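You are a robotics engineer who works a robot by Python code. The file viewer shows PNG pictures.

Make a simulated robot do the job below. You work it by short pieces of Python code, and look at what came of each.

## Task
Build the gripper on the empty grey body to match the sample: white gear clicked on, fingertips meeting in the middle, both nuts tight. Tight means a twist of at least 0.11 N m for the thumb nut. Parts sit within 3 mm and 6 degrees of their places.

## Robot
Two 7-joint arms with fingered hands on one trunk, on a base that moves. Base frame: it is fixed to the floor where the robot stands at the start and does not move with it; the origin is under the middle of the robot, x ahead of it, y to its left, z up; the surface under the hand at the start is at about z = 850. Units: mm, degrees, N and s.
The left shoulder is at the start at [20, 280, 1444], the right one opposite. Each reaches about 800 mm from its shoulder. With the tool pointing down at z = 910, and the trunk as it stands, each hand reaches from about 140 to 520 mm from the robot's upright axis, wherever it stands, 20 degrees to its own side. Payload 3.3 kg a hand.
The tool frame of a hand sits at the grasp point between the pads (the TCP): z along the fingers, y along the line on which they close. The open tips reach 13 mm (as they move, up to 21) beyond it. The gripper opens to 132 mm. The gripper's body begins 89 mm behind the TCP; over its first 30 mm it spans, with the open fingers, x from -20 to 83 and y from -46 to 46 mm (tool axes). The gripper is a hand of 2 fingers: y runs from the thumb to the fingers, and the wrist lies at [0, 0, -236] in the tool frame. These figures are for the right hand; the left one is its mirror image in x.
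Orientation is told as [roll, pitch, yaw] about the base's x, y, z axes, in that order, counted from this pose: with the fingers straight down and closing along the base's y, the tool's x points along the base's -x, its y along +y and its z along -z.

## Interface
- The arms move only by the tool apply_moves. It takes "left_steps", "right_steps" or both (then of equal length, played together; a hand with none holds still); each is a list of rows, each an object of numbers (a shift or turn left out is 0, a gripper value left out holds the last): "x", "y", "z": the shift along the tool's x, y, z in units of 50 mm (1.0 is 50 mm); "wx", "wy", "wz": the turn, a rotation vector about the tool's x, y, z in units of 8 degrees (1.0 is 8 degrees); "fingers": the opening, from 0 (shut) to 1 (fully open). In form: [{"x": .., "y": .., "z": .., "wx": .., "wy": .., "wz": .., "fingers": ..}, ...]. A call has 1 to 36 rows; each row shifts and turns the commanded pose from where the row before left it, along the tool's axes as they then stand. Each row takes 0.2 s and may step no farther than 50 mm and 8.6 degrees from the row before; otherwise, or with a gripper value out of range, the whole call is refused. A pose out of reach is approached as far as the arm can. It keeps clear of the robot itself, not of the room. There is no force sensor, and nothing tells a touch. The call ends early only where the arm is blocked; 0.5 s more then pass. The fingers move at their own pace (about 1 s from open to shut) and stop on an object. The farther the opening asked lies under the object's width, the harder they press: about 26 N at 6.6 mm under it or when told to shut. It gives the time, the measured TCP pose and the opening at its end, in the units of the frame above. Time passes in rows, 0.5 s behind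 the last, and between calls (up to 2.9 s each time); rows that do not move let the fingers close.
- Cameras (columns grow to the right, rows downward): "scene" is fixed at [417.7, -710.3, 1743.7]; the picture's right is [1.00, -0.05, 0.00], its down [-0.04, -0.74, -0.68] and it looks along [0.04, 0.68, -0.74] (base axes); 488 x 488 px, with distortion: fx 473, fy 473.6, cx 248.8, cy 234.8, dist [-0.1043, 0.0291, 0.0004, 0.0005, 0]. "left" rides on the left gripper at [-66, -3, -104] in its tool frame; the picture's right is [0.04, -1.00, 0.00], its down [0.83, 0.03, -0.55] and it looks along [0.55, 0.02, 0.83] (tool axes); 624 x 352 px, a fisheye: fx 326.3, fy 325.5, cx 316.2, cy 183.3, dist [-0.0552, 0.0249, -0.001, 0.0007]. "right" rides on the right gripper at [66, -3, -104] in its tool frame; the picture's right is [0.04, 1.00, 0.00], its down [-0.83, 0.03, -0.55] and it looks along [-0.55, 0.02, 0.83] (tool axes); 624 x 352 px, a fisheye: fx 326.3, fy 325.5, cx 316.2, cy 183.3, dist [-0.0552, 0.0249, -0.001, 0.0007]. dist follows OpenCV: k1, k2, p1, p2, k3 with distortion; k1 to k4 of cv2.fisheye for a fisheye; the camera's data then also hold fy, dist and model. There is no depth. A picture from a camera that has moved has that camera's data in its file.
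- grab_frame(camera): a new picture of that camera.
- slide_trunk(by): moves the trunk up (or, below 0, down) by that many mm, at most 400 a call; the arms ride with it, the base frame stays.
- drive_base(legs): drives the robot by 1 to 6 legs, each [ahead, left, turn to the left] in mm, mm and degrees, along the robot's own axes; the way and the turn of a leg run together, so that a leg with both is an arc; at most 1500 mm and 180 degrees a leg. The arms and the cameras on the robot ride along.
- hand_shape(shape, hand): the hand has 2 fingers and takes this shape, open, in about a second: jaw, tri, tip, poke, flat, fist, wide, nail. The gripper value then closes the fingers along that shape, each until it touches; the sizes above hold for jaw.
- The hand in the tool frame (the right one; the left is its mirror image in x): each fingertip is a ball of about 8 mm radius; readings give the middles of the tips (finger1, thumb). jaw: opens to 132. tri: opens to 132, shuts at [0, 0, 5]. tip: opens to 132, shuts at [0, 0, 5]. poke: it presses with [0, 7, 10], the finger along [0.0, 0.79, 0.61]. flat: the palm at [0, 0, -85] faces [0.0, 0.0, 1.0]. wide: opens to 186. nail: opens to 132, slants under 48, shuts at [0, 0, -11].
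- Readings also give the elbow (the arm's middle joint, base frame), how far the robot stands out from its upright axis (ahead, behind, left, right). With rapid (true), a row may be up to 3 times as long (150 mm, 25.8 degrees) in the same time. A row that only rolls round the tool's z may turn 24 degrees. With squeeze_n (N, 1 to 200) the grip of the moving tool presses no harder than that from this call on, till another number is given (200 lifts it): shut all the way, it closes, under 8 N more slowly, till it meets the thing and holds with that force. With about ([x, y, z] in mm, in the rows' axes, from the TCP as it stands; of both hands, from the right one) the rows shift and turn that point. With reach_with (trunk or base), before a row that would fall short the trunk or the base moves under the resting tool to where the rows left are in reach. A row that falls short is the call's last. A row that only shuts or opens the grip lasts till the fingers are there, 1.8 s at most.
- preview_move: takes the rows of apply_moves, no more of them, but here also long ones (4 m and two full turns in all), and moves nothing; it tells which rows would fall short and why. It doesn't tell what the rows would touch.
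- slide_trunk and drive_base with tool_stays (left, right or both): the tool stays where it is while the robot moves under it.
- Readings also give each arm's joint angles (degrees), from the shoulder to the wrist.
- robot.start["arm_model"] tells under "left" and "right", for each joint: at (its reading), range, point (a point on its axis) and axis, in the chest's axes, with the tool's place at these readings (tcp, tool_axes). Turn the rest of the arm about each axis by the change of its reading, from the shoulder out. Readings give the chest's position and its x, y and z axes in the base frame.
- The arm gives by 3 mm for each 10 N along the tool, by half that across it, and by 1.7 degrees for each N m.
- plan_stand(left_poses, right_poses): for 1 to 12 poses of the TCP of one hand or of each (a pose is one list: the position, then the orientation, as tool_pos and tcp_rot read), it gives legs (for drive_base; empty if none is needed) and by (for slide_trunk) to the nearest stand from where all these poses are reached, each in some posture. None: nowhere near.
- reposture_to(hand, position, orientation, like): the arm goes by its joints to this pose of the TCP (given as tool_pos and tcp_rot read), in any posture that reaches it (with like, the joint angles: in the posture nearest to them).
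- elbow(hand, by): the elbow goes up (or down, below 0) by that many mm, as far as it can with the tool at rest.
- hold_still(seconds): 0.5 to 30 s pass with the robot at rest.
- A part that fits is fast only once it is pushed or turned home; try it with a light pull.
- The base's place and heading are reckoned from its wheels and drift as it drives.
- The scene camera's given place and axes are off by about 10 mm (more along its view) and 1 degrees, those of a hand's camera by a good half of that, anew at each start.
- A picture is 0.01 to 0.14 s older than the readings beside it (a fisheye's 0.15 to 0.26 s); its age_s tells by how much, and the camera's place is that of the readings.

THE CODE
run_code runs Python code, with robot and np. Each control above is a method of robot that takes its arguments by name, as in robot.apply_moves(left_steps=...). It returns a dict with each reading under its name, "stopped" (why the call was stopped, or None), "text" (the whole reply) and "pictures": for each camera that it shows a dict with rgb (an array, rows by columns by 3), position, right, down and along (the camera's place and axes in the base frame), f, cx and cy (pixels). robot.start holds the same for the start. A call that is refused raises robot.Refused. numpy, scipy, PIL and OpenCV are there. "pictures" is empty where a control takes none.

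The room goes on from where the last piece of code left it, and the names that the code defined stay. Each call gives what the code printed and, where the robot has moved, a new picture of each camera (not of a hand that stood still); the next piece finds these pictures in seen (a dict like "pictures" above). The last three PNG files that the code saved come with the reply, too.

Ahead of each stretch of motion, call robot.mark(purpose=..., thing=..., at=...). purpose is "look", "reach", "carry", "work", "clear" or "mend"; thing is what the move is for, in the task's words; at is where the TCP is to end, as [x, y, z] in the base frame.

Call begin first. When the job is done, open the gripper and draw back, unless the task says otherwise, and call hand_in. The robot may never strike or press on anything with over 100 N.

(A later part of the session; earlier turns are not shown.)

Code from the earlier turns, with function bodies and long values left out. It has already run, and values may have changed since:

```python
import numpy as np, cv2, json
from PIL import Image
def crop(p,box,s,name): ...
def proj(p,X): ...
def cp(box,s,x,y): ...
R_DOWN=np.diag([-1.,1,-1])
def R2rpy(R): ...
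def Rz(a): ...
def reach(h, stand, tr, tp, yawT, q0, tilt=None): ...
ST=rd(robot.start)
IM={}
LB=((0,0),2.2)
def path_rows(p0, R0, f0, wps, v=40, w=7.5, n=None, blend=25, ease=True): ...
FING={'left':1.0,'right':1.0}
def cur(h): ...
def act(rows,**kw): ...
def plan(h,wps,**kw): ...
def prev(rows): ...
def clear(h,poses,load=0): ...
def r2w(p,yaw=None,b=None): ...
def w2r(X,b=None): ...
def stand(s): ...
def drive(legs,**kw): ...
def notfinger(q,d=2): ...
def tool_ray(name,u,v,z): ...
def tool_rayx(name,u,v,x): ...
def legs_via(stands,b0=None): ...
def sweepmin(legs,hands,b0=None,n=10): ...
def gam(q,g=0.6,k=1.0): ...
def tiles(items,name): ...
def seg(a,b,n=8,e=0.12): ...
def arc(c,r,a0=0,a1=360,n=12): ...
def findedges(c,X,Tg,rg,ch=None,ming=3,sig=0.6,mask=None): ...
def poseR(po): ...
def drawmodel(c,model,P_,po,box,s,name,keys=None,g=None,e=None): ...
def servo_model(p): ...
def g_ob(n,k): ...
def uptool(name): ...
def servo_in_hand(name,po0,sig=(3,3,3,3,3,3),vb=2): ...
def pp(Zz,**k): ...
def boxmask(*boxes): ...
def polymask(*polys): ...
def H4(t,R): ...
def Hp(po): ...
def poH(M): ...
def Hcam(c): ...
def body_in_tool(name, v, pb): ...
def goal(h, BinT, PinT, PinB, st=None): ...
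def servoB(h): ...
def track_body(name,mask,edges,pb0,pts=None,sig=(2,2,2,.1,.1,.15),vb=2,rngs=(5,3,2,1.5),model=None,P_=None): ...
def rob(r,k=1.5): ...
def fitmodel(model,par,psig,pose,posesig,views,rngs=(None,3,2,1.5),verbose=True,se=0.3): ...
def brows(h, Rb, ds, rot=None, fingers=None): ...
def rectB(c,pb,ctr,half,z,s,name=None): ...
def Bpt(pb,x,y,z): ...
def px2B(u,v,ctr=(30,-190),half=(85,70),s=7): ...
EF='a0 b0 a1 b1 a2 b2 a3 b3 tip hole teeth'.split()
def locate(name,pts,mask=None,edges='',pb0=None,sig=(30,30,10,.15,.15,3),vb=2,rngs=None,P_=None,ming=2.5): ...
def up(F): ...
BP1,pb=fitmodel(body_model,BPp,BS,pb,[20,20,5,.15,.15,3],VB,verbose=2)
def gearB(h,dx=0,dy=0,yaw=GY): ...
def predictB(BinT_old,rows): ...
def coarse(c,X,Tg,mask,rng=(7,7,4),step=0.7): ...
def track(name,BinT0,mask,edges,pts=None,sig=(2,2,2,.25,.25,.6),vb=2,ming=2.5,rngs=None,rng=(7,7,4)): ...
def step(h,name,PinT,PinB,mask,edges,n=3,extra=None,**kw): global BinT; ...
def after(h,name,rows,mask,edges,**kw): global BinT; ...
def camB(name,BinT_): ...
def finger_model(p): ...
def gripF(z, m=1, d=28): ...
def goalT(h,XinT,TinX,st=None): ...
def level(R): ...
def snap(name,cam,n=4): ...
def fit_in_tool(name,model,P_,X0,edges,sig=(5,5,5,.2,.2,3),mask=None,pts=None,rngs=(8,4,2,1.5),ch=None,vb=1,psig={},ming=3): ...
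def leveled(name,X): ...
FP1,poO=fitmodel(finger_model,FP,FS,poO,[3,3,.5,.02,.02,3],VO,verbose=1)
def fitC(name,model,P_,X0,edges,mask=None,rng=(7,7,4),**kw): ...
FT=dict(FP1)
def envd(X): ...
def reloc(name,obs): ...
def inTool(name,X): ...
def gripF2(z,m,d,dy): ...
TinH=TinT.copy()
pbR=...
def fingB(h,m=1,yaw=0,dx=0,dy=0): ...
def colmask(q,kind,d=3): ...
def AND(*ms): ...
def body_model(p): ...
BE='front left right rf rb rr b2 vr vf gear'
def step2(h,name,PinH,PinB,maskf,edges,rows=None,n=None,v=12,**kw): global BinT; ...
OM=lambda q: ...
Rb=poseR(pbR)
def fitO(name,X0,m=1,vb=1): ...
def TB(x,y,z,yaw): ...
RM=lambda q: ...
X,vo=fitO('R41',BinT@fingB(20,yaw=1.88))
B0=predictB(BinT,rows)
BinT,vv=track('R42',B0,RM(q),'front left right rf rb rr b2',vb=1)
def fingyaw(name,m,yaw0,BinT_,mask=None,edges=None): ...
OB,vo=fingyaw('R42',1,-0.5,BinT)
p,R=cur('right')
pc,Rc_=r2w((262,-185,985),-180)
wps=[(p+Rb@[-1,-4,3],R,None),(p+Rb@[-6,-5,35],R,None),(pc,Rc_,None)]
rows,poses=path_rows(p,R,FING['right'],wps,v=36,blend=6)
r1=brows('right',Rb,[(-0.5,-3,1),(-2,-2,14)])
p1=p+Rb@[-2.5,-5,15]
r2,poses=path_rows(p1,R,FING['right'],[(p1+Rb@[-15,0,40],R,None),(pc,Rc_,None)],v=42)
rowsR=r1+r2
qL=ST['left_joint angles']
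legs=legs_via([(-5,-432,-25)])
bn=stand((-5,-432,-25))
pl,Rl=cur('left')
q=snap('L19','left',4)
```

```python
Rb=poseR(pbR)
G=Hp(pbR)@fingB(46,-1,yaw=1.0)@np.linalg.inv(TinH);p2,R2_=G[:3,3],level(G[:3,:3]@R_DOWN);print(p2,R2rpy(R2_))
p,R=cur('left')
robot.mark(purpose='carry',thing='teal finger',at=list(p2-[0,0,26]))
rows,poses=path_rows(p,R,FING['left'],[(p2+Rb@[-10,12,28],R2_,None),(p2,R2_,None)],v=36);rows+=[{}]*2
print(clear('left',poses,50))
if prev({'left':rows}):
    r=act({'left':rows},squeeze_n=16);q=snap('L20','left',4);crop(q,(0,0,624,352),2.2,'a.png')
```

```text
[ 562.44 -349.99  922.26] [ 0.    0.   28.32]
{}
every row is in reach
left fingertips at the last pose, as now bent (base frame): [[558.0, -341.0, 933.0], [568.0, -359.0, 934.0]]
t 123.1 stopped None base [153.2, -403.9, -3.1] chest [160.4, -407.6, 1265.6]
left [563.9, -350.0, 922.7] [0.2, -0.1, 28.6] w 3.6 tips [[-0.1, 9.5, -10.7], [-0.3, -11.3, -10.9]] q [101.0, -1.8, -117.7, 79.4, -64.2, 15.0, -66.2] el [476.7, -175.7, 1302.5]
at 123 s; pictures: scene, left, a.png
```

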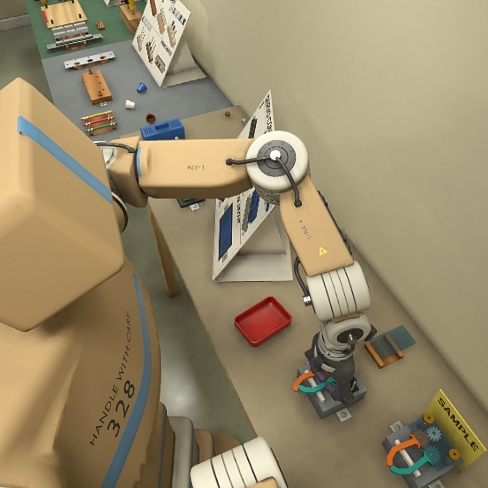

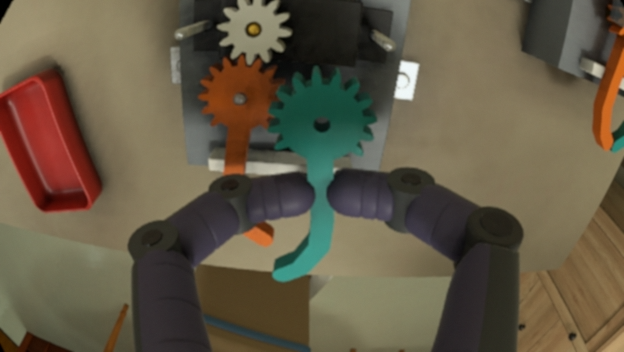

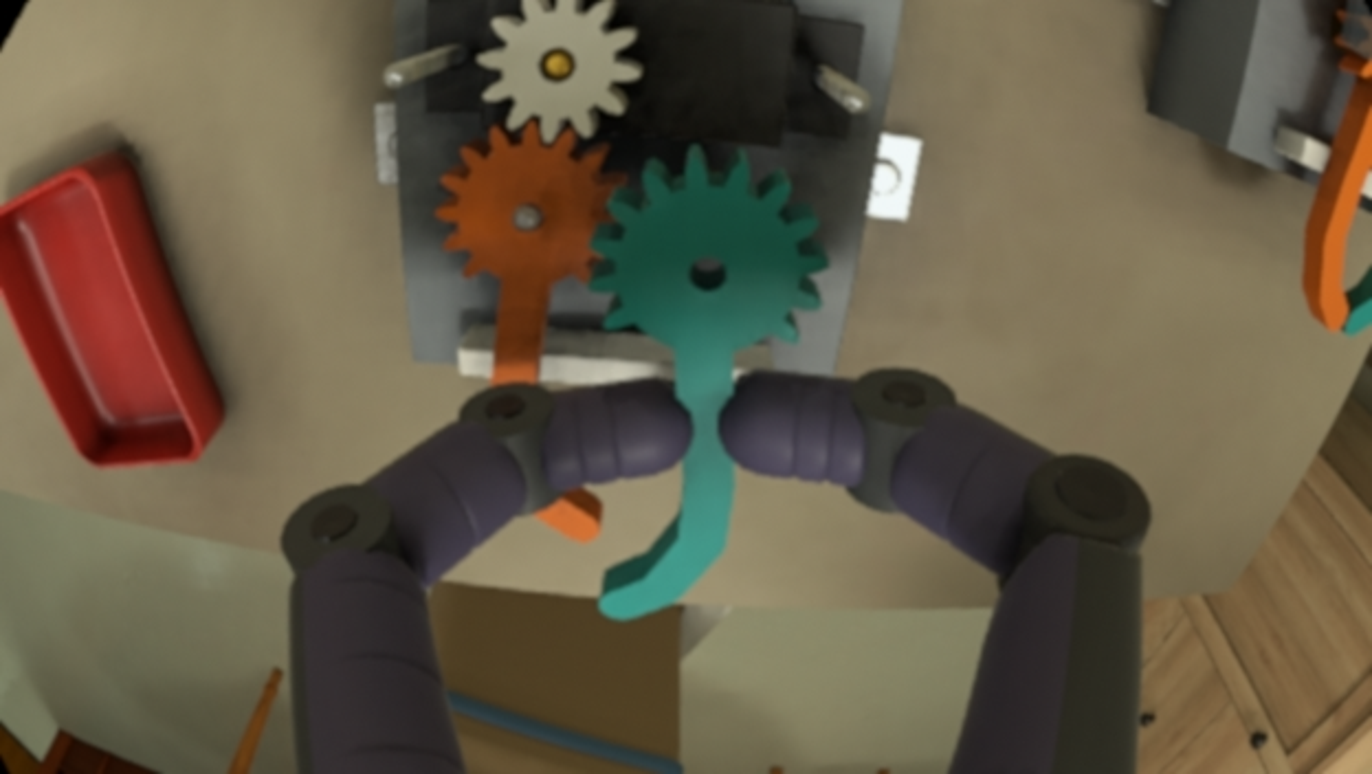

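```python
_bm3=body_model
def body_model(p):
    P_,cu=_bm3(p)
    if 'oyaw' in p:
        _,fc=finger_model(FP1);Ro=Rz(p['oyaw']);o=np.array([p['bx']+p['odx'],p['by']+p['ody'],p['oz']])
        for k,nm in(('teeth','ot'),('a0','oa'),('b0','ob'),('tip','otip')): cu[nm]=(fc[k][0]@Ro.T+o,fc[k][1]@Ro.T)
        P_['p1']=np.array([p['bx'],p['by'],22.3])
    return P_,cu
BP1.update(oyaw=-1.25,odx=0.,ody=0.,oz=20.2)
LN=polymask([(125,352),(128,240),(205,185),(215,172),(245,170),(320,168),(400,165),(435,170),(440,190),(525,220),(525,352),(430,352),(440,260),(400,235),(335,225),(300,225),(240,240),(200,275),(215,352)])
TM=lambda q:AND(LN,colmask(q,'teal'))
print(list(body_model(BP1)[0].keys()))
q=IM['L20'];pts={'g':cp(*LB,557,64),'p1':cp(*LB,526,218),'rfl':cp(*LB,459,375),'fl':cp(*LB,413,362)}
pts={k:v for k,v in pts.items() if k in body_model(BP1)[0]};print(pts)
LE='front left right rf rb gear ot oa ob'
po,BinT,vv=locate('L20',pts,TM(q),LE,pb0=pbR)
drawmodel(vv['cf'],body_model,BP1,po,(150,0,450,260),4.0,'a.png',keys=LE.split());
```

```text
['cfl', 'cfr', 'cbl', 'cbr', 'dfl', 'dfr', 'dbl', 'dbr', 'pfl', 'pfr', 'pbl', 'pbr', 's1', 's2', 's1b', 's2b', 'p1', 'p2', 'b1', 'b2', 'rfl', 'rfr', 'rbl', 'rbr', 'sh', 'shb', 'vfl', 'vfr', 'vbl', 'vbr', 'tfl', 'tbl', 'tfr', 'tbr', 'g']
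{'g': (252.90909090909088, 28.818181818181817), 'p1': (238.8181818181818, 98.81818181818181), 'rfl': (208.36363636363635, 170.18181818181816)}
L20 [ 0.  0. -0. -0.  0.  0.] {'.g': [0.2, 0.3], '.p1': [0.0, 1.2], '.rfl': [1.0, 0.4], 'front': (1, -1.31), 'left': (7, 0.04), 'right': (7, -0.64), 'rf': (1, 0.09), 'rb': (5, 0.39), 'gear': (70, -0.66), 'ot': (54, 0.13), 'oa': (3, -0.36), 'ob': (8, -0.66)}
pose [ 608.72 -314.87  889.93    0.16   -0.13   20.88] sd [0.07 0.05 0.16 0.09 0.12 0.07] cost 95.0
at 123 s; pictures: a.png
```

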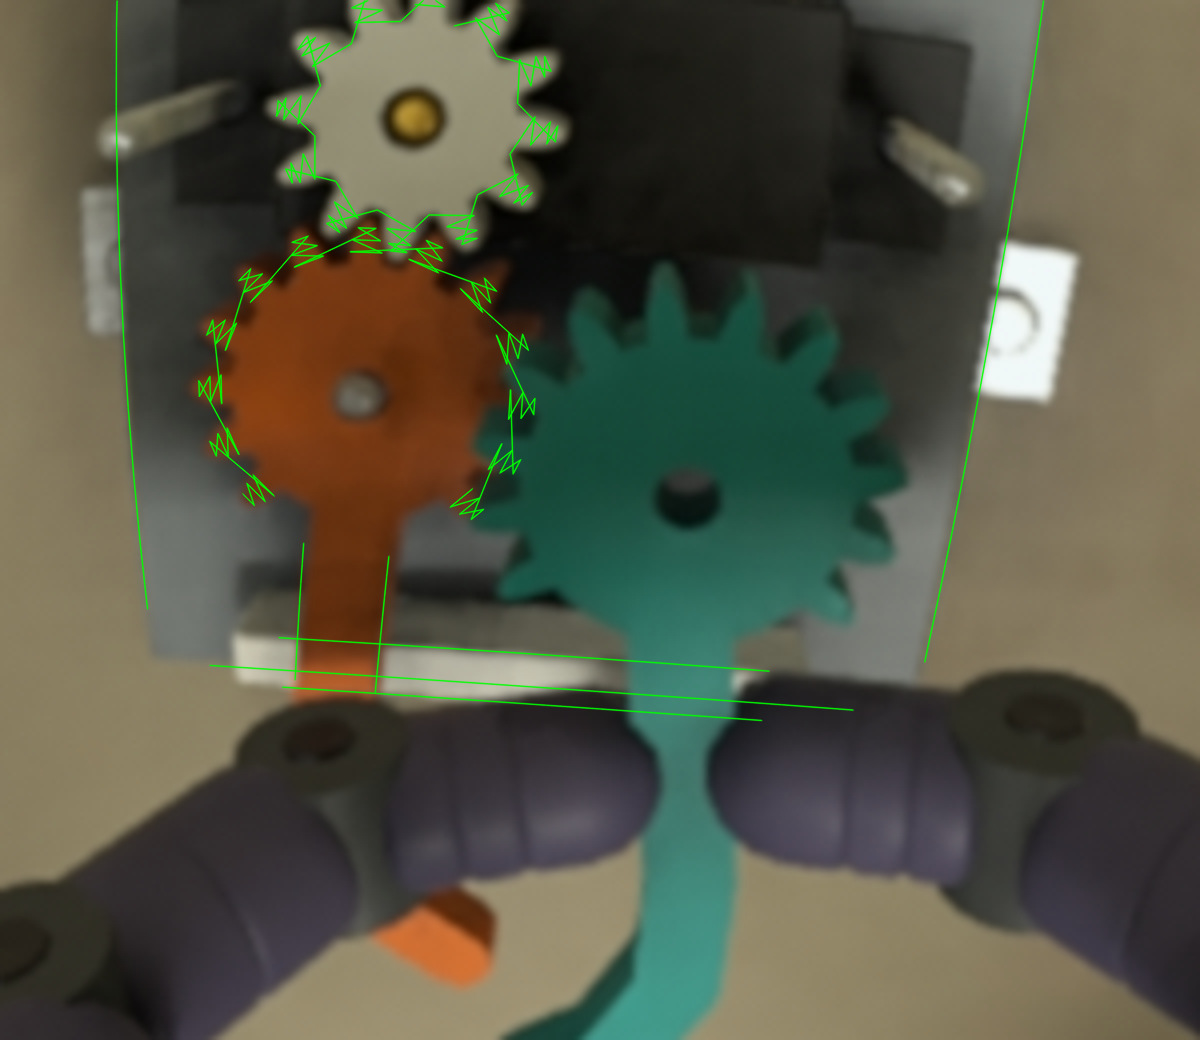

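```python
def finger_model(p):
    m=p['m'];w=p['w'];K=np.array([[0,m*p.get('y0',0),0],[p['x1'],m*p['y1'],0],[p['x2'],m*p['y2'],0],[p['x3'],m*p['y3'],0],[p['x4'],m*p['y4'],0]],float);cu={}
    for i in range(4):
        d=K[i+1]-K[i];L=np.linalg.norm(d);d/=L;n=np.array([-d[1],d[0],0]);a=K[i]+d*(15 if i==0 else 0)
        for s,nm in((1,'a'),(-1,'b')): cu[nm+str(i)]=seg(a+s*w*n,K[i+1]+s*w*n,8 if i<2 else 5,0.1 if i<2 else 0.25)
    an=np.degrees(np.arctan2(d[1],d[0]));cu['tip']=arc(K[4],w,an-75,an+75,8);cu['hole']=arc((0,0,0),p['rh'],n=14)
    Pm=[];Tg=[]
    for a in (np.arange(-6,7)*22.5 if m>0 else np.arange(-5.5,6)*22.5):
        Rm=Rz(a+p['ph'])
        for r_,w_,sl in((14.6,1.55,.12),(15.8,1.36,.25),(17,0.86,.5)):
            for sg in(1,-1): Pm.append(Rm@[r_*p['k'],sg*(w_+p['tw']),0]);Tg.append(Rm@np.array([1,-sg*sl,0])/np.hypot(1,sl))
    cu['teeth']=(np.array(Pm),np.array(Tg))
    return dict(hole=np.zeros(3),tip=K[4]),cu
print(FT,EF)
FP1['y0']=-1.0;FT['y0']=-1.0
X40=None
# R40: finger seated, seen whole
B40,v40=track('R40',Hp(np.array([-65.08,3.55,-67.37,-0.52,-0.04,-172.45])),AND(polymask([(0,200),(624,200),(624,352),(0,352)]),colmask(IM['R40'],'orange')),BE,vb=0)
X,vo=fit_in_tool('R40',finger_model,FP1,B40@fingB(21.2,1,1.88),EF,sig=(2,2,2,.3,.3,3),mask=notfinger(IM['R40']),ch=(1,0,-.5),rngs=(3,2,1.5,1.5),psig=dict(y0=2,y1=2,y2=1,x2=1,y3=1,w=.3,ph=1),vb=2)
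print(poH(np.linalg.inv(B40)@X));FPn=vo['P']
drawmodel(vo['cf'],finger_model,FPn,vo['po'],(240,0,380,220),5,'a.png',keys=EF)
for nm in ['L19','L20']:
    X,vo=fit_in_tool(nm,finger_model,FT,TinH,EF,sig=(3,3,3,2,3,3),mask=notfinger(IM[nm]),ch=(-1,1,.5),rngs=(3,2,1.5,1.5),psig=dict(y0=2,y1=2,y2=1,x2=1,y3=1,w=.3,ph=1,tw=.2,rh=.2),vb=2)
drawmodel(vo['cf'],finger_model,vo['P'],vo['po'],(250,50,400,300),4.4,'b.png',keys=EF);
```

```text
{'m': -1, 'w': np.float64(4.576814365524877), 'x1': -36, 'y1': np.float64(3.1666114979953153), 'x2': np.float64(-52.94375373185086), 'y2': np.float64(4.19637802929237), 'x3': np.float64(-67.69018286036034), 'y3': np.float64(-3.420015805173582), 'x4': np.float64(-73.15212543075425), 'y4': -11.2, 'rh': np.float64(2.505649211193313), 'ph': 0, 'k': 1, 'tw': np.float64(-0.014873766618276475)} ['a0', 'b0', 'a1', 'b1', 'a2', 'b2', 'a3', 'b3', 'tip', 'hole', 'teeth']
{'w': (4.56, 0.03), 'y1': (3.56, 0.11), 'x2': (-53.35, 0.41), 'y2': (3.96, 0.14), 'y3': (-3.49, 0.26), 'ph': (0.29, 0.15), 'y0': (-1.45, 0.22)}
R40 [ 0. -0. -0.  0. -0. -0.] {'a0': (8, -0.19), 'b0': (8, -0.02), 'a1': (8, 0.01), 'b1': (8, 0.03), 'a2': (5, 0.02), 'b2': (5, 0.07), 'a3': (5, -0.11), 'b3': (5, -0.03), 'tip': (8, -0.05), 'hole': (14, 0.45), 'teeth': (78, -0.0)}
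pose [ -35.14   -8.69  -46.15   -0.44   -0.09 -170.57] sd [0.08 0.04 0.37 0.28 0.22 0.1 ] cost 28.0
[-28.05  15.87  21.39   0.08  -0.07   1.87]
{'w': (4.62, 0.04), 'y1': (3.67, 0.11), 'x2': (-53.74, 0.4), 'y2': (3.88, 0.13), 'y3': (-3.38, 0.25), 'rh': (2.66, 0.05), 'ph': (-0.26, 0.22), 'tw': (-0.11, 0.04), 'y0': (-1.53, 0.23)}
L19 [ 0.  0.  0. -0.  0.  0.] {'a0': (2, -0.02), 'b0': (3, 0.08), 'a1': (8, -0.01), 'b1': (8, 0.05), 'a2': (5, -0.0), 'b2': (5, -0.09), 'a3': (5, 0.01), 'b3': (5, 0.11), 'tip': (8, -0.05), 'hole': (14, -0.07), 'teeth': (67, 0.02)}
pose [26.56 -2.49 10.44  0.37  1.07 -6.77] sd [0.27 0.03 0.63 0.56 0.32 0.1 ] cost 34.8
{'w': (4.48, 0.04), 'y1': (3.71, 0.12), 'x2': (-53.41, 0.42), 'y2': (3.75, 0.13), 'y3': (-3.61, 0.25), 'rh': (2.58, 0.04), 'ph': (-0.1, 0.21), 'tw': (-0.11, 0.04), 'y0': (-1.58, 0.24)}
L20 [-0.  0.  0.  0.  0.  0.] {'a0': (1, -0.37), 'b0': (3, 0.49), 'a1': (8, 0.06), 'b1': (8, -0.26), 'a2': (5, 0.01), 'b2': (5, -0.07), 'a3': (5, -0.18), 'b3': (5, 0.41), 'tip': (8, 0.05), 'hole': (14, 0.01), 'teeth': (59, 0.01)}
pose [27.24 -2.23 12.04 -1.42  0.11 -7.26] sd [0.27 0.03 0.62 0.54 0.31 0.1 ] cost 16.7
at 123 s; pictures: a.png, b.png
```

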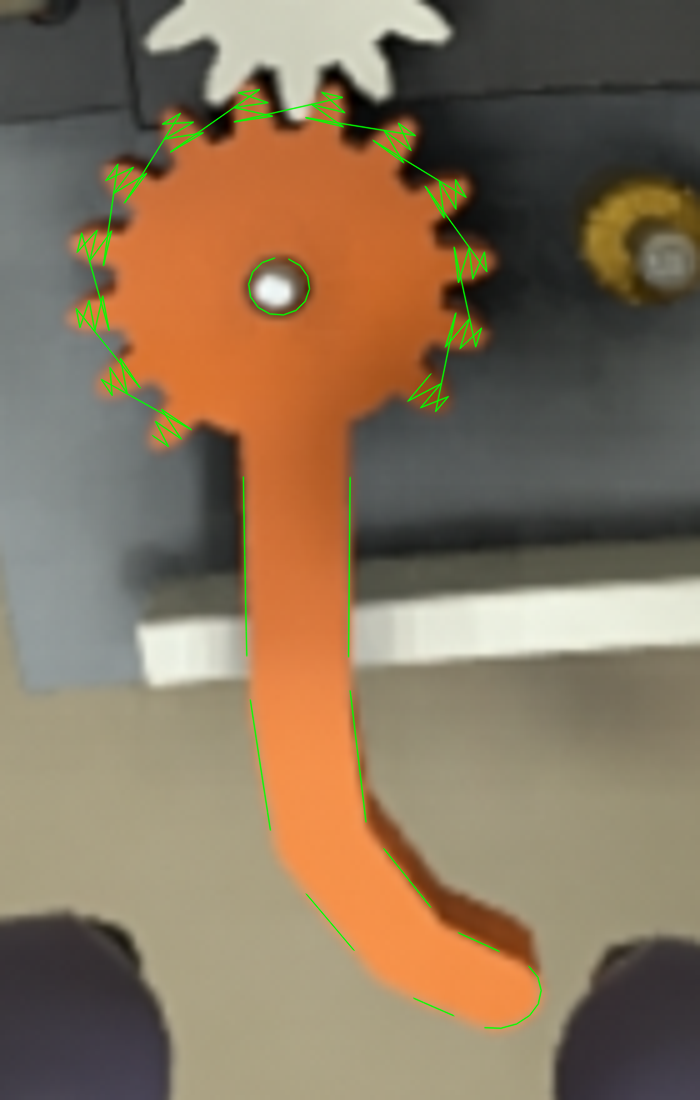

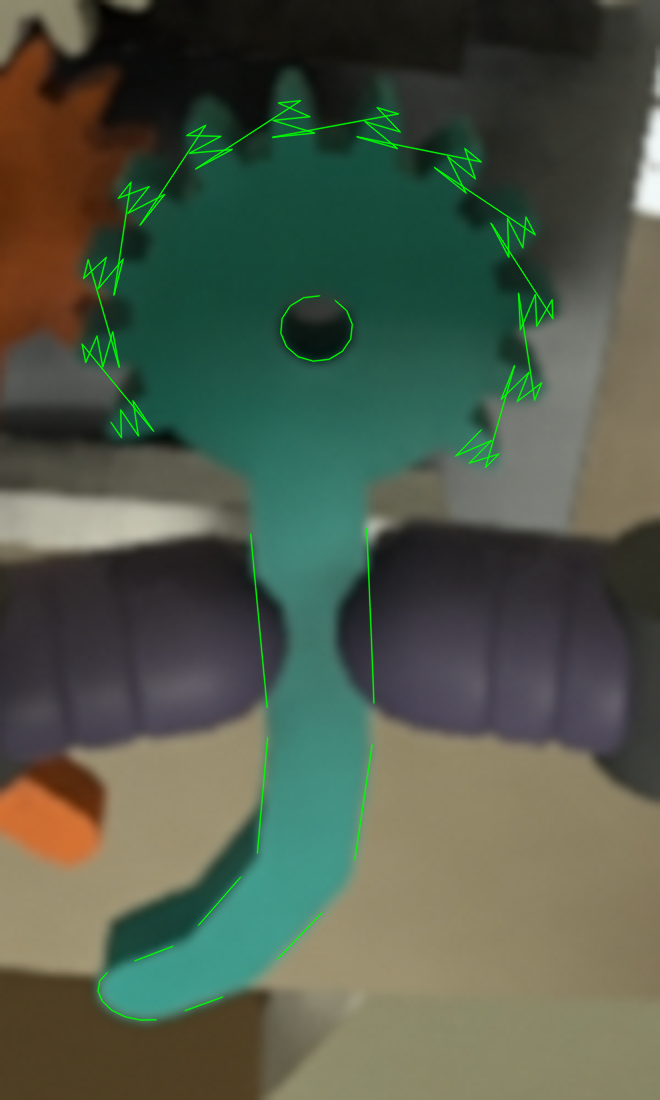

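```python
for P_ in (FP1,FT): P_.update(y0=-1.5,y1=3.65,x2=-53.5,y2=3.87,y3=-3.5,w=4.55)
FT.update(rh=2.6,tw=-0.1)
def track2(name,B0,mask,edges=LE,psig=dict(oyaw=1,gph=2,oz=.7,odx=.15,ody=.15),vb=1):
    B1,v=track(name,B0,mask,edges,vb=0)
    P2,po=fitmodel(body_model,BP1,psig,poH(leveled(name,B1)),(2,2,2,.25,.25,.6),[v],rngs=(2,1.5),verbose=vb);v['po']=po;v['P']=P2
    return Hp(po),v
BinT,vv=track2('L20',BinT,TM(IM['L20']),vb=2)
TinH,vo=fitO('L20',Hp(np.array([27.24,-2.23,12.04,-1.42,0.11,-7.26])),-1)
pbL=po.copy();Rb=poseR(pbL)
p2,R2_=goal('left',BinT,TinH,fingB(32.8,-1,yaw=1.0));print(p2,R2rpy(R2_))
vv=step2('left','L21',TinH,None,TM,LE,rows=plan('left',[(p2,R2_,None)],n=3)+[{}]*3,vb=0)
BinT,vv=track2('L21',BinT,TM(IM['L21']),vb=2)
TinH2,vo=fitO('L21',TinH,-1)
crop(IM['L21'],(150,0,450,300),3.6,'a.png')
```

```text
{'gph': (-5.0, 0.22), 'oyaw': (-1.17, 0.18), 'odx': (0.13, 0.1), 'ody': (-0.05, 0.09), 'oz': (19.85, 0.3)}
L20 [ 0. -0. -0. -0.  0. -0.] {'front': (0, None), 'left': (7, 0.38), 'right': (6, -0.82), 'rf': (0, None), 'rb': (6, 0.04), 'gear': (69, -0.46), 'ot': (54, 0.04), 'oa': (6, -0.99), 'ob': (8, -0.31)}
pose [ 55.68   9.06 -32.3    0.11  -0.1   -7.59] sd [0.09 0.06 0.22 0.15 0.17 0.15] cost 77.0
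inliers 115 in hand [27.07 -2.24 11.68 -1.42  0.22 -7.31] 
in body [-26.79 -14.89  44.06  -1.53   0.32   0.28] hole bottom - pin [ 1.37  1.01 36.06]
[ 563.11 -351.57  911.25] [ 1.68 -0.61 29.31]
t 124.4 stopped None base [153.2, -403.8, -3.1] chest [160.4, -407.6, 1265.6]
left [561.1, -351.0, 911.4] [1.4, -0.7, 28.8] w 3.6 tips [[-0.1, 9.5, -10.7], [-0.3, -11.3, -10.9]] q [99.8, -3.8, -118.8, 77.3, -64.6, 15.0, -66.1] el [475.1, -186.5, 1297.5]
part in body [-28.95 -14.25  34.62  -0.16  -0.15   0.74] error [-0.75  1.86  1.82 -0.16 -0.15 -0.26]
{'gph': (-4.83, 0.21), 'oyaw': (-1.24, 0.17), 'odx': (0.1, 0.1), 'ody': (-0.1, 0.09), 'oz': (20.27, 0.28)}
L21 [-0. -0. -0. -0.  0. -0.] {'front': (1, -0.92), 'left': (8, 0.37), 'right': (6, -0.7), 'rf': (0, None), 'rb': (3, 0.06), 'gear': (65, -0.54), 'ot': (54, 0.06), 'oa': (3, -0.16), 'ob': (7, -0.46)}
pose [ 57.46   7.1  -23.27  -1.24   0.3   -7.99] sd [0.08 0.06 0.2  0.14 0.16 0.14] cost 66.8
inliers 128 in hand [27.22 -2.24 12.03 -1.09 -0.08 -7.29] 
in body [-28.83 -14.22  34.85   0.15  -0.4    0.7 ] hole bottom - pin [-0.57  1.92 26.85]
at 124 s; pictures: scene, left, a.png
```

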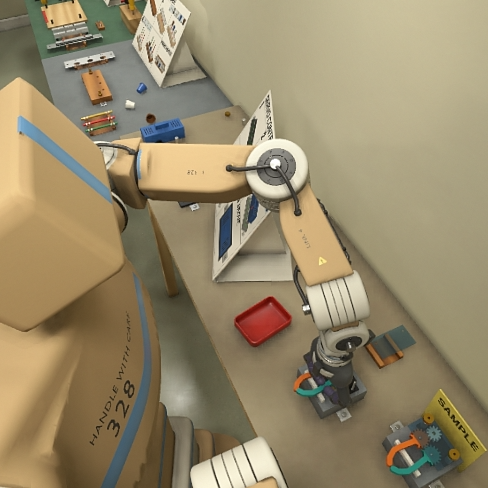

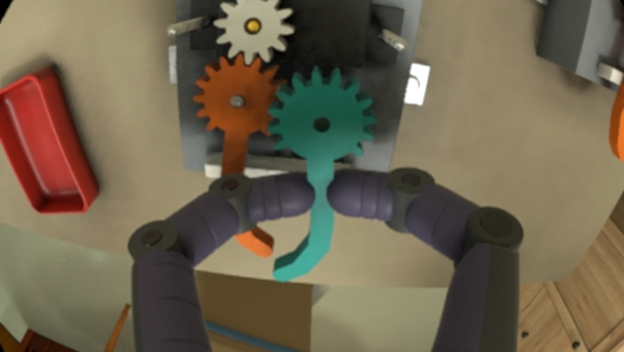

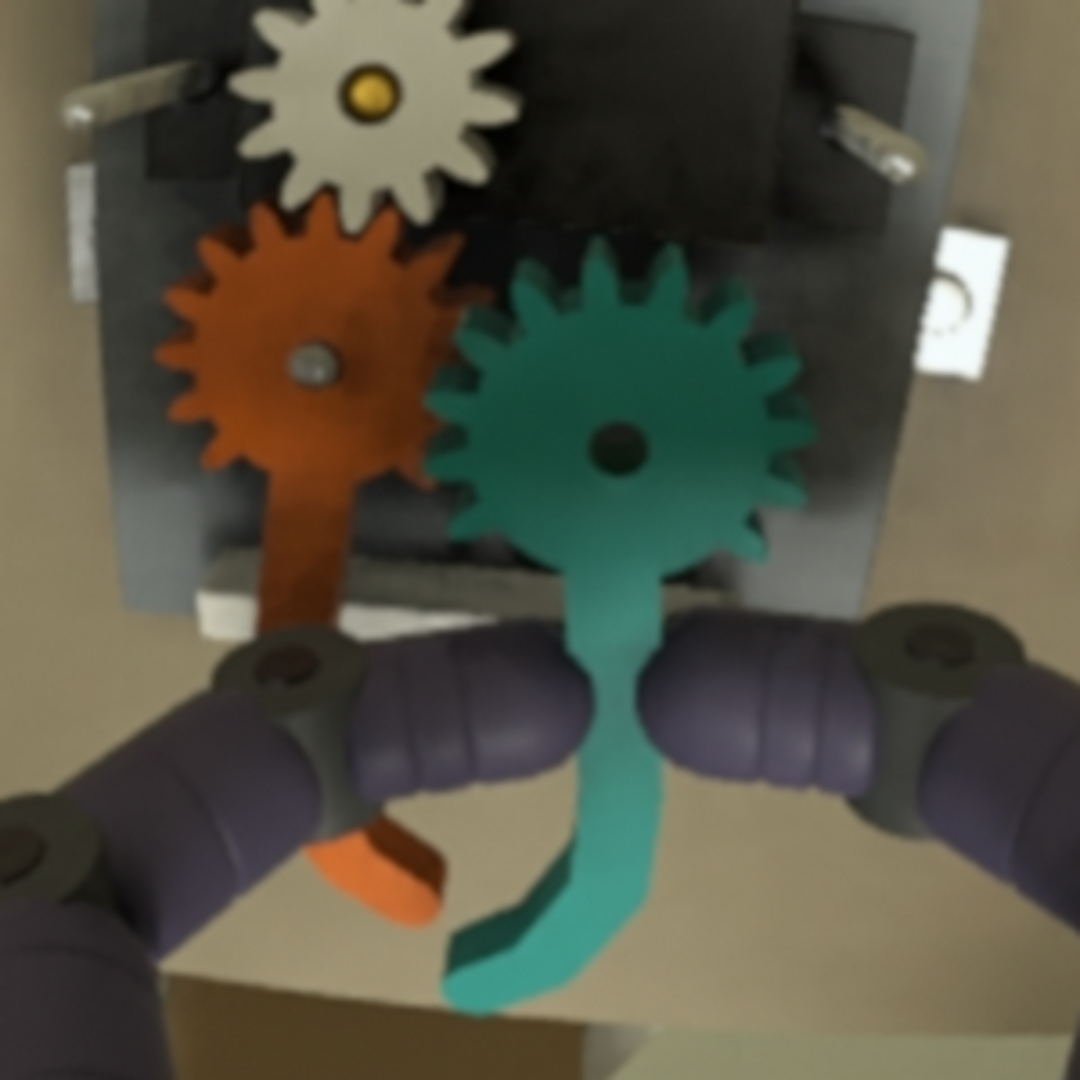

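```python
TinH=TinH2;BP1.update(gph=-4.9,oyaw=-1.2)
def tstep(name,rows):
    global BinT,TinH
    r=act({'left':rows});q=snap(name,'left',4);B0=predictB(BinT,rows)
    BinT,vv=track2(name,B0,TM(q),vb=1)
    a=poH(np.linalg.inv(BinT)@TinH);b=poH(np.linalg.inv(B0)@TinH);print('error',a-b)
    TinH,vo=fitO(name,TinH,-1);crop(q,(150,0,450,300),3.6,'a.png')
p2,R2_=goal('left',BinT,TinH,fingB(31.6,-1,yaw=1.0));p,R=cur('left');d=Rb.T@(p2-p);print(d)
M=np.linalg.inv(BinT)@TinH;hb=(M@[0,0,-8,1])[:3]-[BP1['bx'],-BP1['by'],0]
d=np.array([-hb[0],-hb[1],23.6-hb[2]]);print(d)
tstep('L22',brows('left',Rb,[d*0.6,d*0.4])+[{}]*3)
```

```text
[ 0.55 -2.07 -3.06]
[ 0.57 -1.92 -3.25]
t 125.5 stopped None base [153.2, -403.9, -3.1] chest [160.4, -407.7, 1265.6]
left [562.8, -352.2, 909.4] [1.4, -0.6, 28.7] w 3.6 tips [[-0.1, 9.5, -10.7], [-0.3, -11.3, -10.9]] q [99.2, -4.2, -119.2, 76.4, -64.3, 14.9, -66.4] el [475.4, -192.6, 1295.6]
{'gph': (-4.75, 0.21), 'oyaw': (-1.28, 0.17), 'odx': (0.07, 0.1), 'ody': (-0.2, 0.09), 'oz': (20.44, 0.27)}
pose [ 57.18   8.79 -19.41  -1.22   0.21  -8.13] sd [0.08 0.05 0.17 0.13 0.17 0.13] cost 60.4
error [ 0.04  0.32 -0.6  -0.02  0.08  0.14]
inliers 128 in hand [27.36 -2.25 12.39 -1.15 -0.41 -7.25] 
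in body [-28.07 -15.81  31.37   0.06  -0.64   0.87] hole bottom - pin [ 0.22  0.31 23.37]
at 126 s; pictures: scene, left, a.png
```

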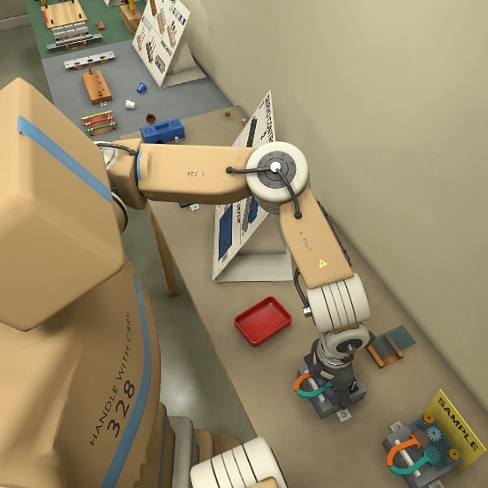

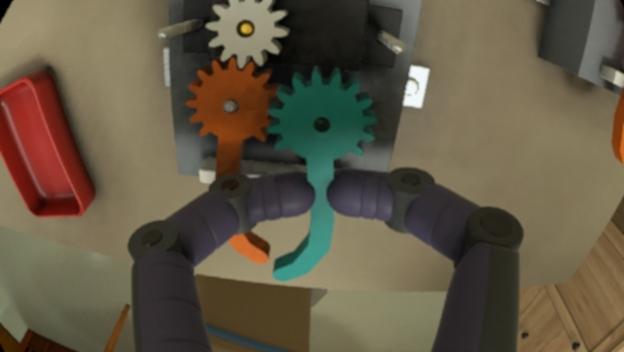

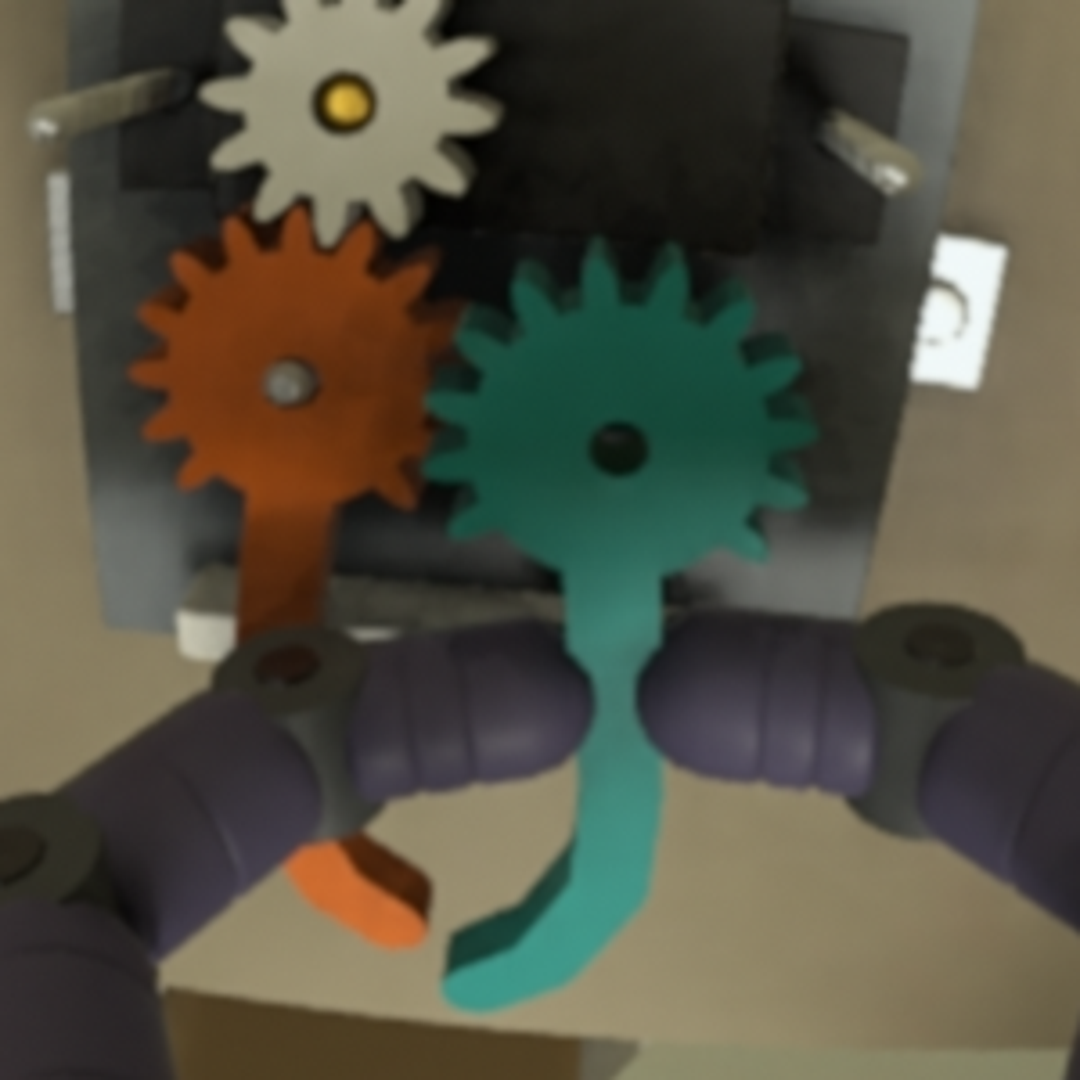

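```python
tstep('L23',brows('left',Rb,[(-0.2,-0.35,-1.0),(0,-0.05,-1.0),(0,0,-1.0)])+[{}]*3)
```

```text
t 126.8 stopped None base [153.2, -403.8, -3.1] chest [160.4, -407.6, 1265.5]
left [563.2, -351.1, 904.6] [1.4, -0.6, 28.8] w 3.5 tips [[-0.1, 9.5, -10.7], [-0.3, -11.3, -10.9]] q [98.7, -4.5, -119.5, 75.8, -63.9, 14.7, -66.6] el [477.1, -191.8, 1291.0]
{'gph': (-4.89, 0.2), 'oyaw': (-1.32, 0.17), 'odx': (0.11, 0.1), 'ody': (-0.2, 0.09), 'oz': (20.44, 0.25)}
pose [ 57.06   9.39 -15.21  -1.32   0.15  -8.11] sd [0.08 0.05 0.16 0.12 0.16 0.13] cost 58.7
error [ 0.44 -0.13 -1.21  0.1   0.06 -0.02]
inliers 121 in hand [27.21 -2.12 14.04 -0.94 -3.98 -6.97] 
in body [-28.01 -16.28  28.81   0.38  -4.15   1.05] hole bottom - pin [ 0.77 -0.1  20.83]
at 127 s; pictures: scene, left, a.png
```

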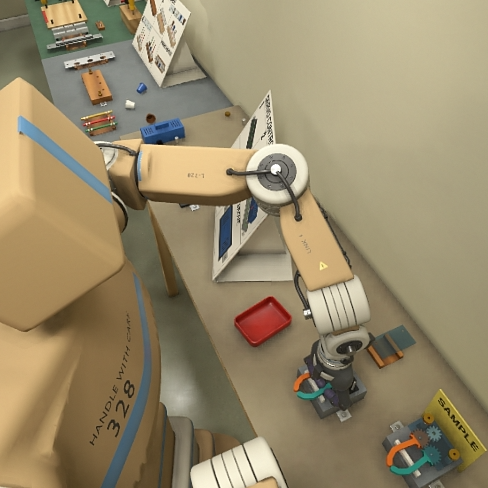

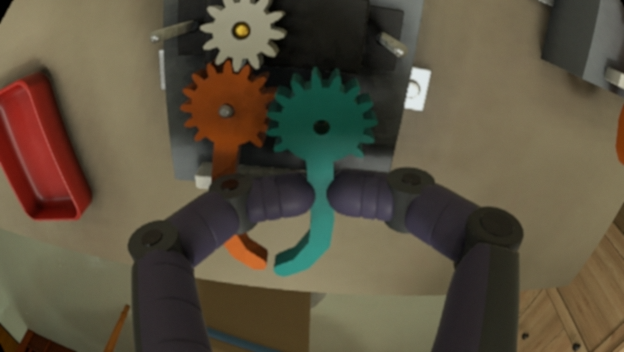

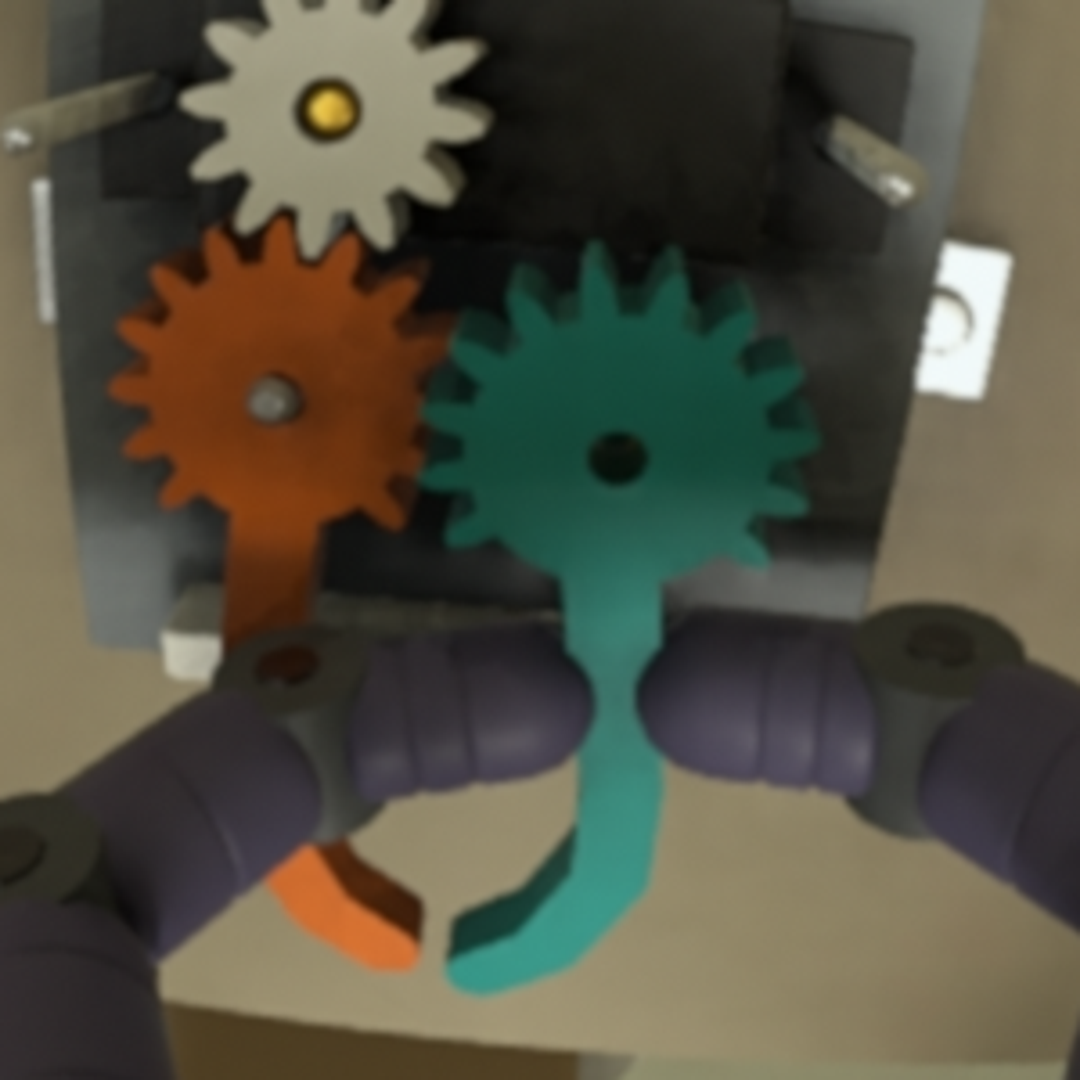

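```python
tstep('L24',brows('left',Rb,[(-0.45,0.05,0),(-0.4,0.0,0)])+[{}]*3)
```

```text
t 127.9 stopped None base [153.2, -403.8, -3.1] chest [160.9, -408.0, 1265.2]
left [562.2, -351.2, 904.4] [1.4, -0.7, 28.8] w 3.0 tips [[-0.1, 9.5, -10.7], [-0.3, -11.3, -10.9]] q [98.8, -4.4, -119.3, 76.4, -64.1, 14.4, -66.2] el [476.8, -191.4, 1294.4]
{'gph': (-4.83, 0.2), 'oyaw': (-1.37, 0.17), 'odx': (0.08, 0.1), 'ody': (-0.17, 0.09), 'oz': (20.44, 0.26)}
pose [ 57.49   8.88 -15.86  -1.13   0.35  -8.11] sd [0.09 0.05 0.16 0.13 0.17 0.13] cost 62.3
error [ 0.24  0.48  0.61 -0.2  -0.2   0.  ]
inliers 121 in hand [27.61 -2.53 13.83 -0.95 -3.66 -7.45] 
in body [-28.16 -16.09  29.21   0.18  -4.02   0.58] hole bottom - pin [ 0.6   0.05 21.23]
at 128 s; pictures: scene, a.png
```

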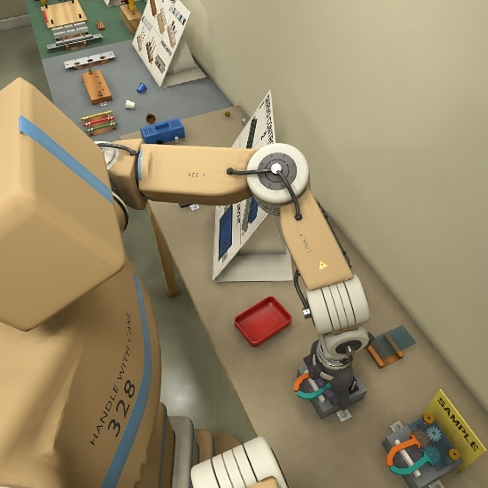

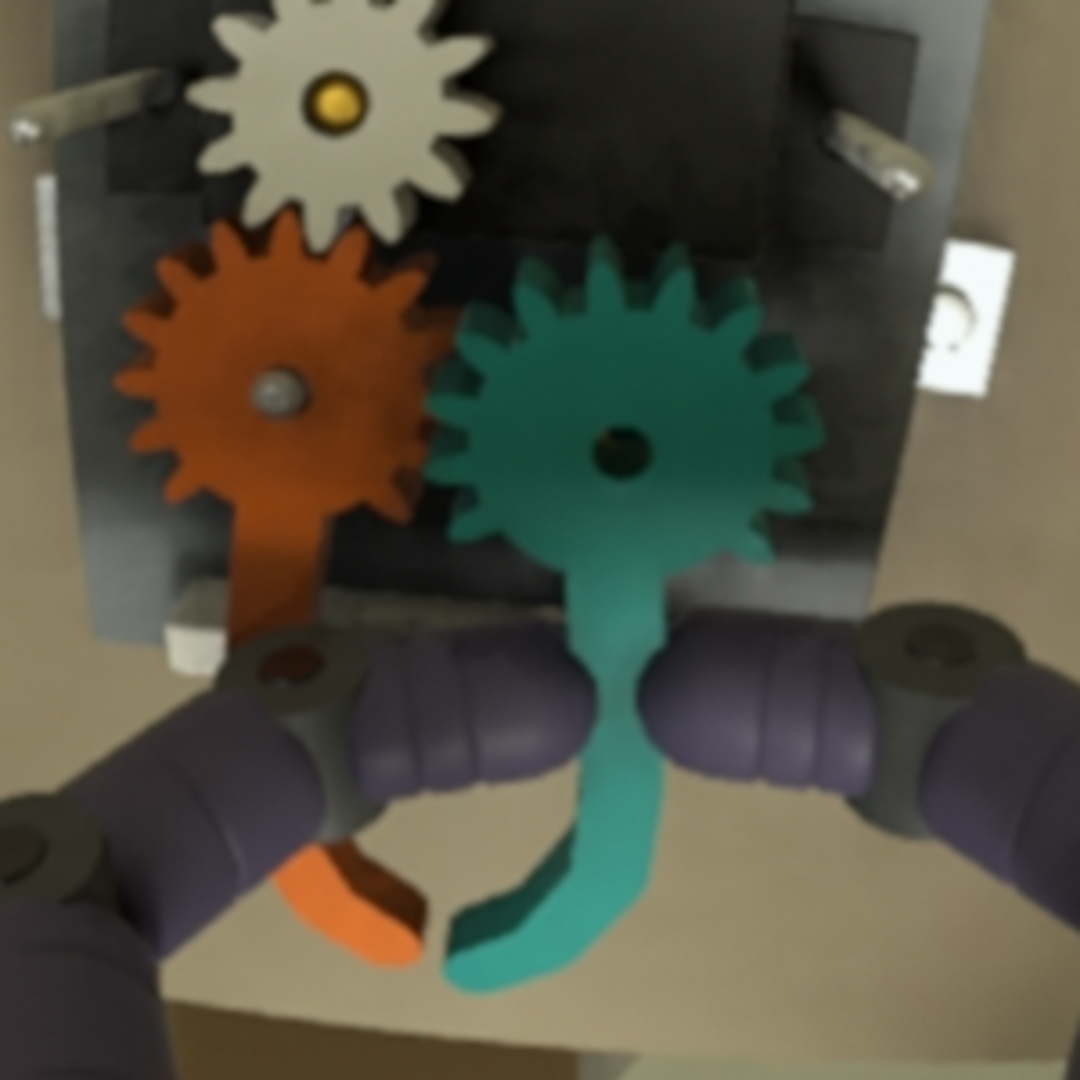

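```python
q=snap('L24b','left',12)
ims=[]
for nm in ['L22','L23','L24b']:
    a=np.asarray(IM[nm]['rgb'],float)[85:165,250:345]
    a=np.clip(a/110,0,1)**0.7*255
    ims.append(np.array(Image.fromarray(a.astype(np.uint8)).resize((95*6,80*6),Image.BICUBIC)))
Image.fromarray(np.hstack(ims)).save('a.png')
c=uptool('L24b')
def overl(c,curves,box,s,name,g=(110,0.7)):
    a=np.clip(np.asarray(c['rgb'],float)/g[0],0,1)**g[1]*255
    im=Image.fromarray(a.astype(np.uint8)).crop(box);im=im.resize((int(im.width*s),int(im.height*s)),Image.BICUBIC)
    from PIL import ImageDraw
    d=ImageDraw.Draw(im)
    for X,col in curves:
        uv=(proj(c,np.array(X))-box[:2]+0.5)*s;d.line([tuple(x) for x in uv],fill=col,width=1)
    im.save(name)
def TX(M,X): return np.array(X)@M[:3,:3].T+M[:3,3]
def circ(c_,r,n=33): a=np.linspace(0,2*np.pi,n);return np.c_[c_[0]+r*np.cos(a),c_[1]+r*np.sin(a),np.full(n,c_[2])]
def gearline(angs,z):
    out=[]
    for a in angs:
        for r_,w_ in((13.7,-1.6),(14.6,-1.55),(15.8,-1.36),(17,-0.86),(18,-0.4),(18,0.4),(17,0.86),(15.8,1.36),(14.6,1.55),(13.7,1.6)): out.append(Rz(a)@[r_,w_,z])
    return np.array(out)
OBm=BinT@fingB(20.3,1,-1.3+0.24)
overl(c,[(TX(BinT,circ((BP1['bx'],-BP1['by'],22.6),1.5)),'red'),(TX(BinT,circ((BP1['bx'],BP1['by'],22.6),1.5)),'red'),(TX(TinH,circ((0,0,0),2.65)),'yellow'),(TX(OBm,gearline(np.arange(-6,-1)*22.5,0)),'white'),(TX(TinH,gearline(np.arange(1.5,6)*22.5,-8)),'yellow'),(TX(TinH,gearline(np.arange(1.5,6)*22.5,0)),'cyan')],(210,70,350,165),9,'b.png')
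```

```text
at 128 s; pictures: a.png, b.png
```

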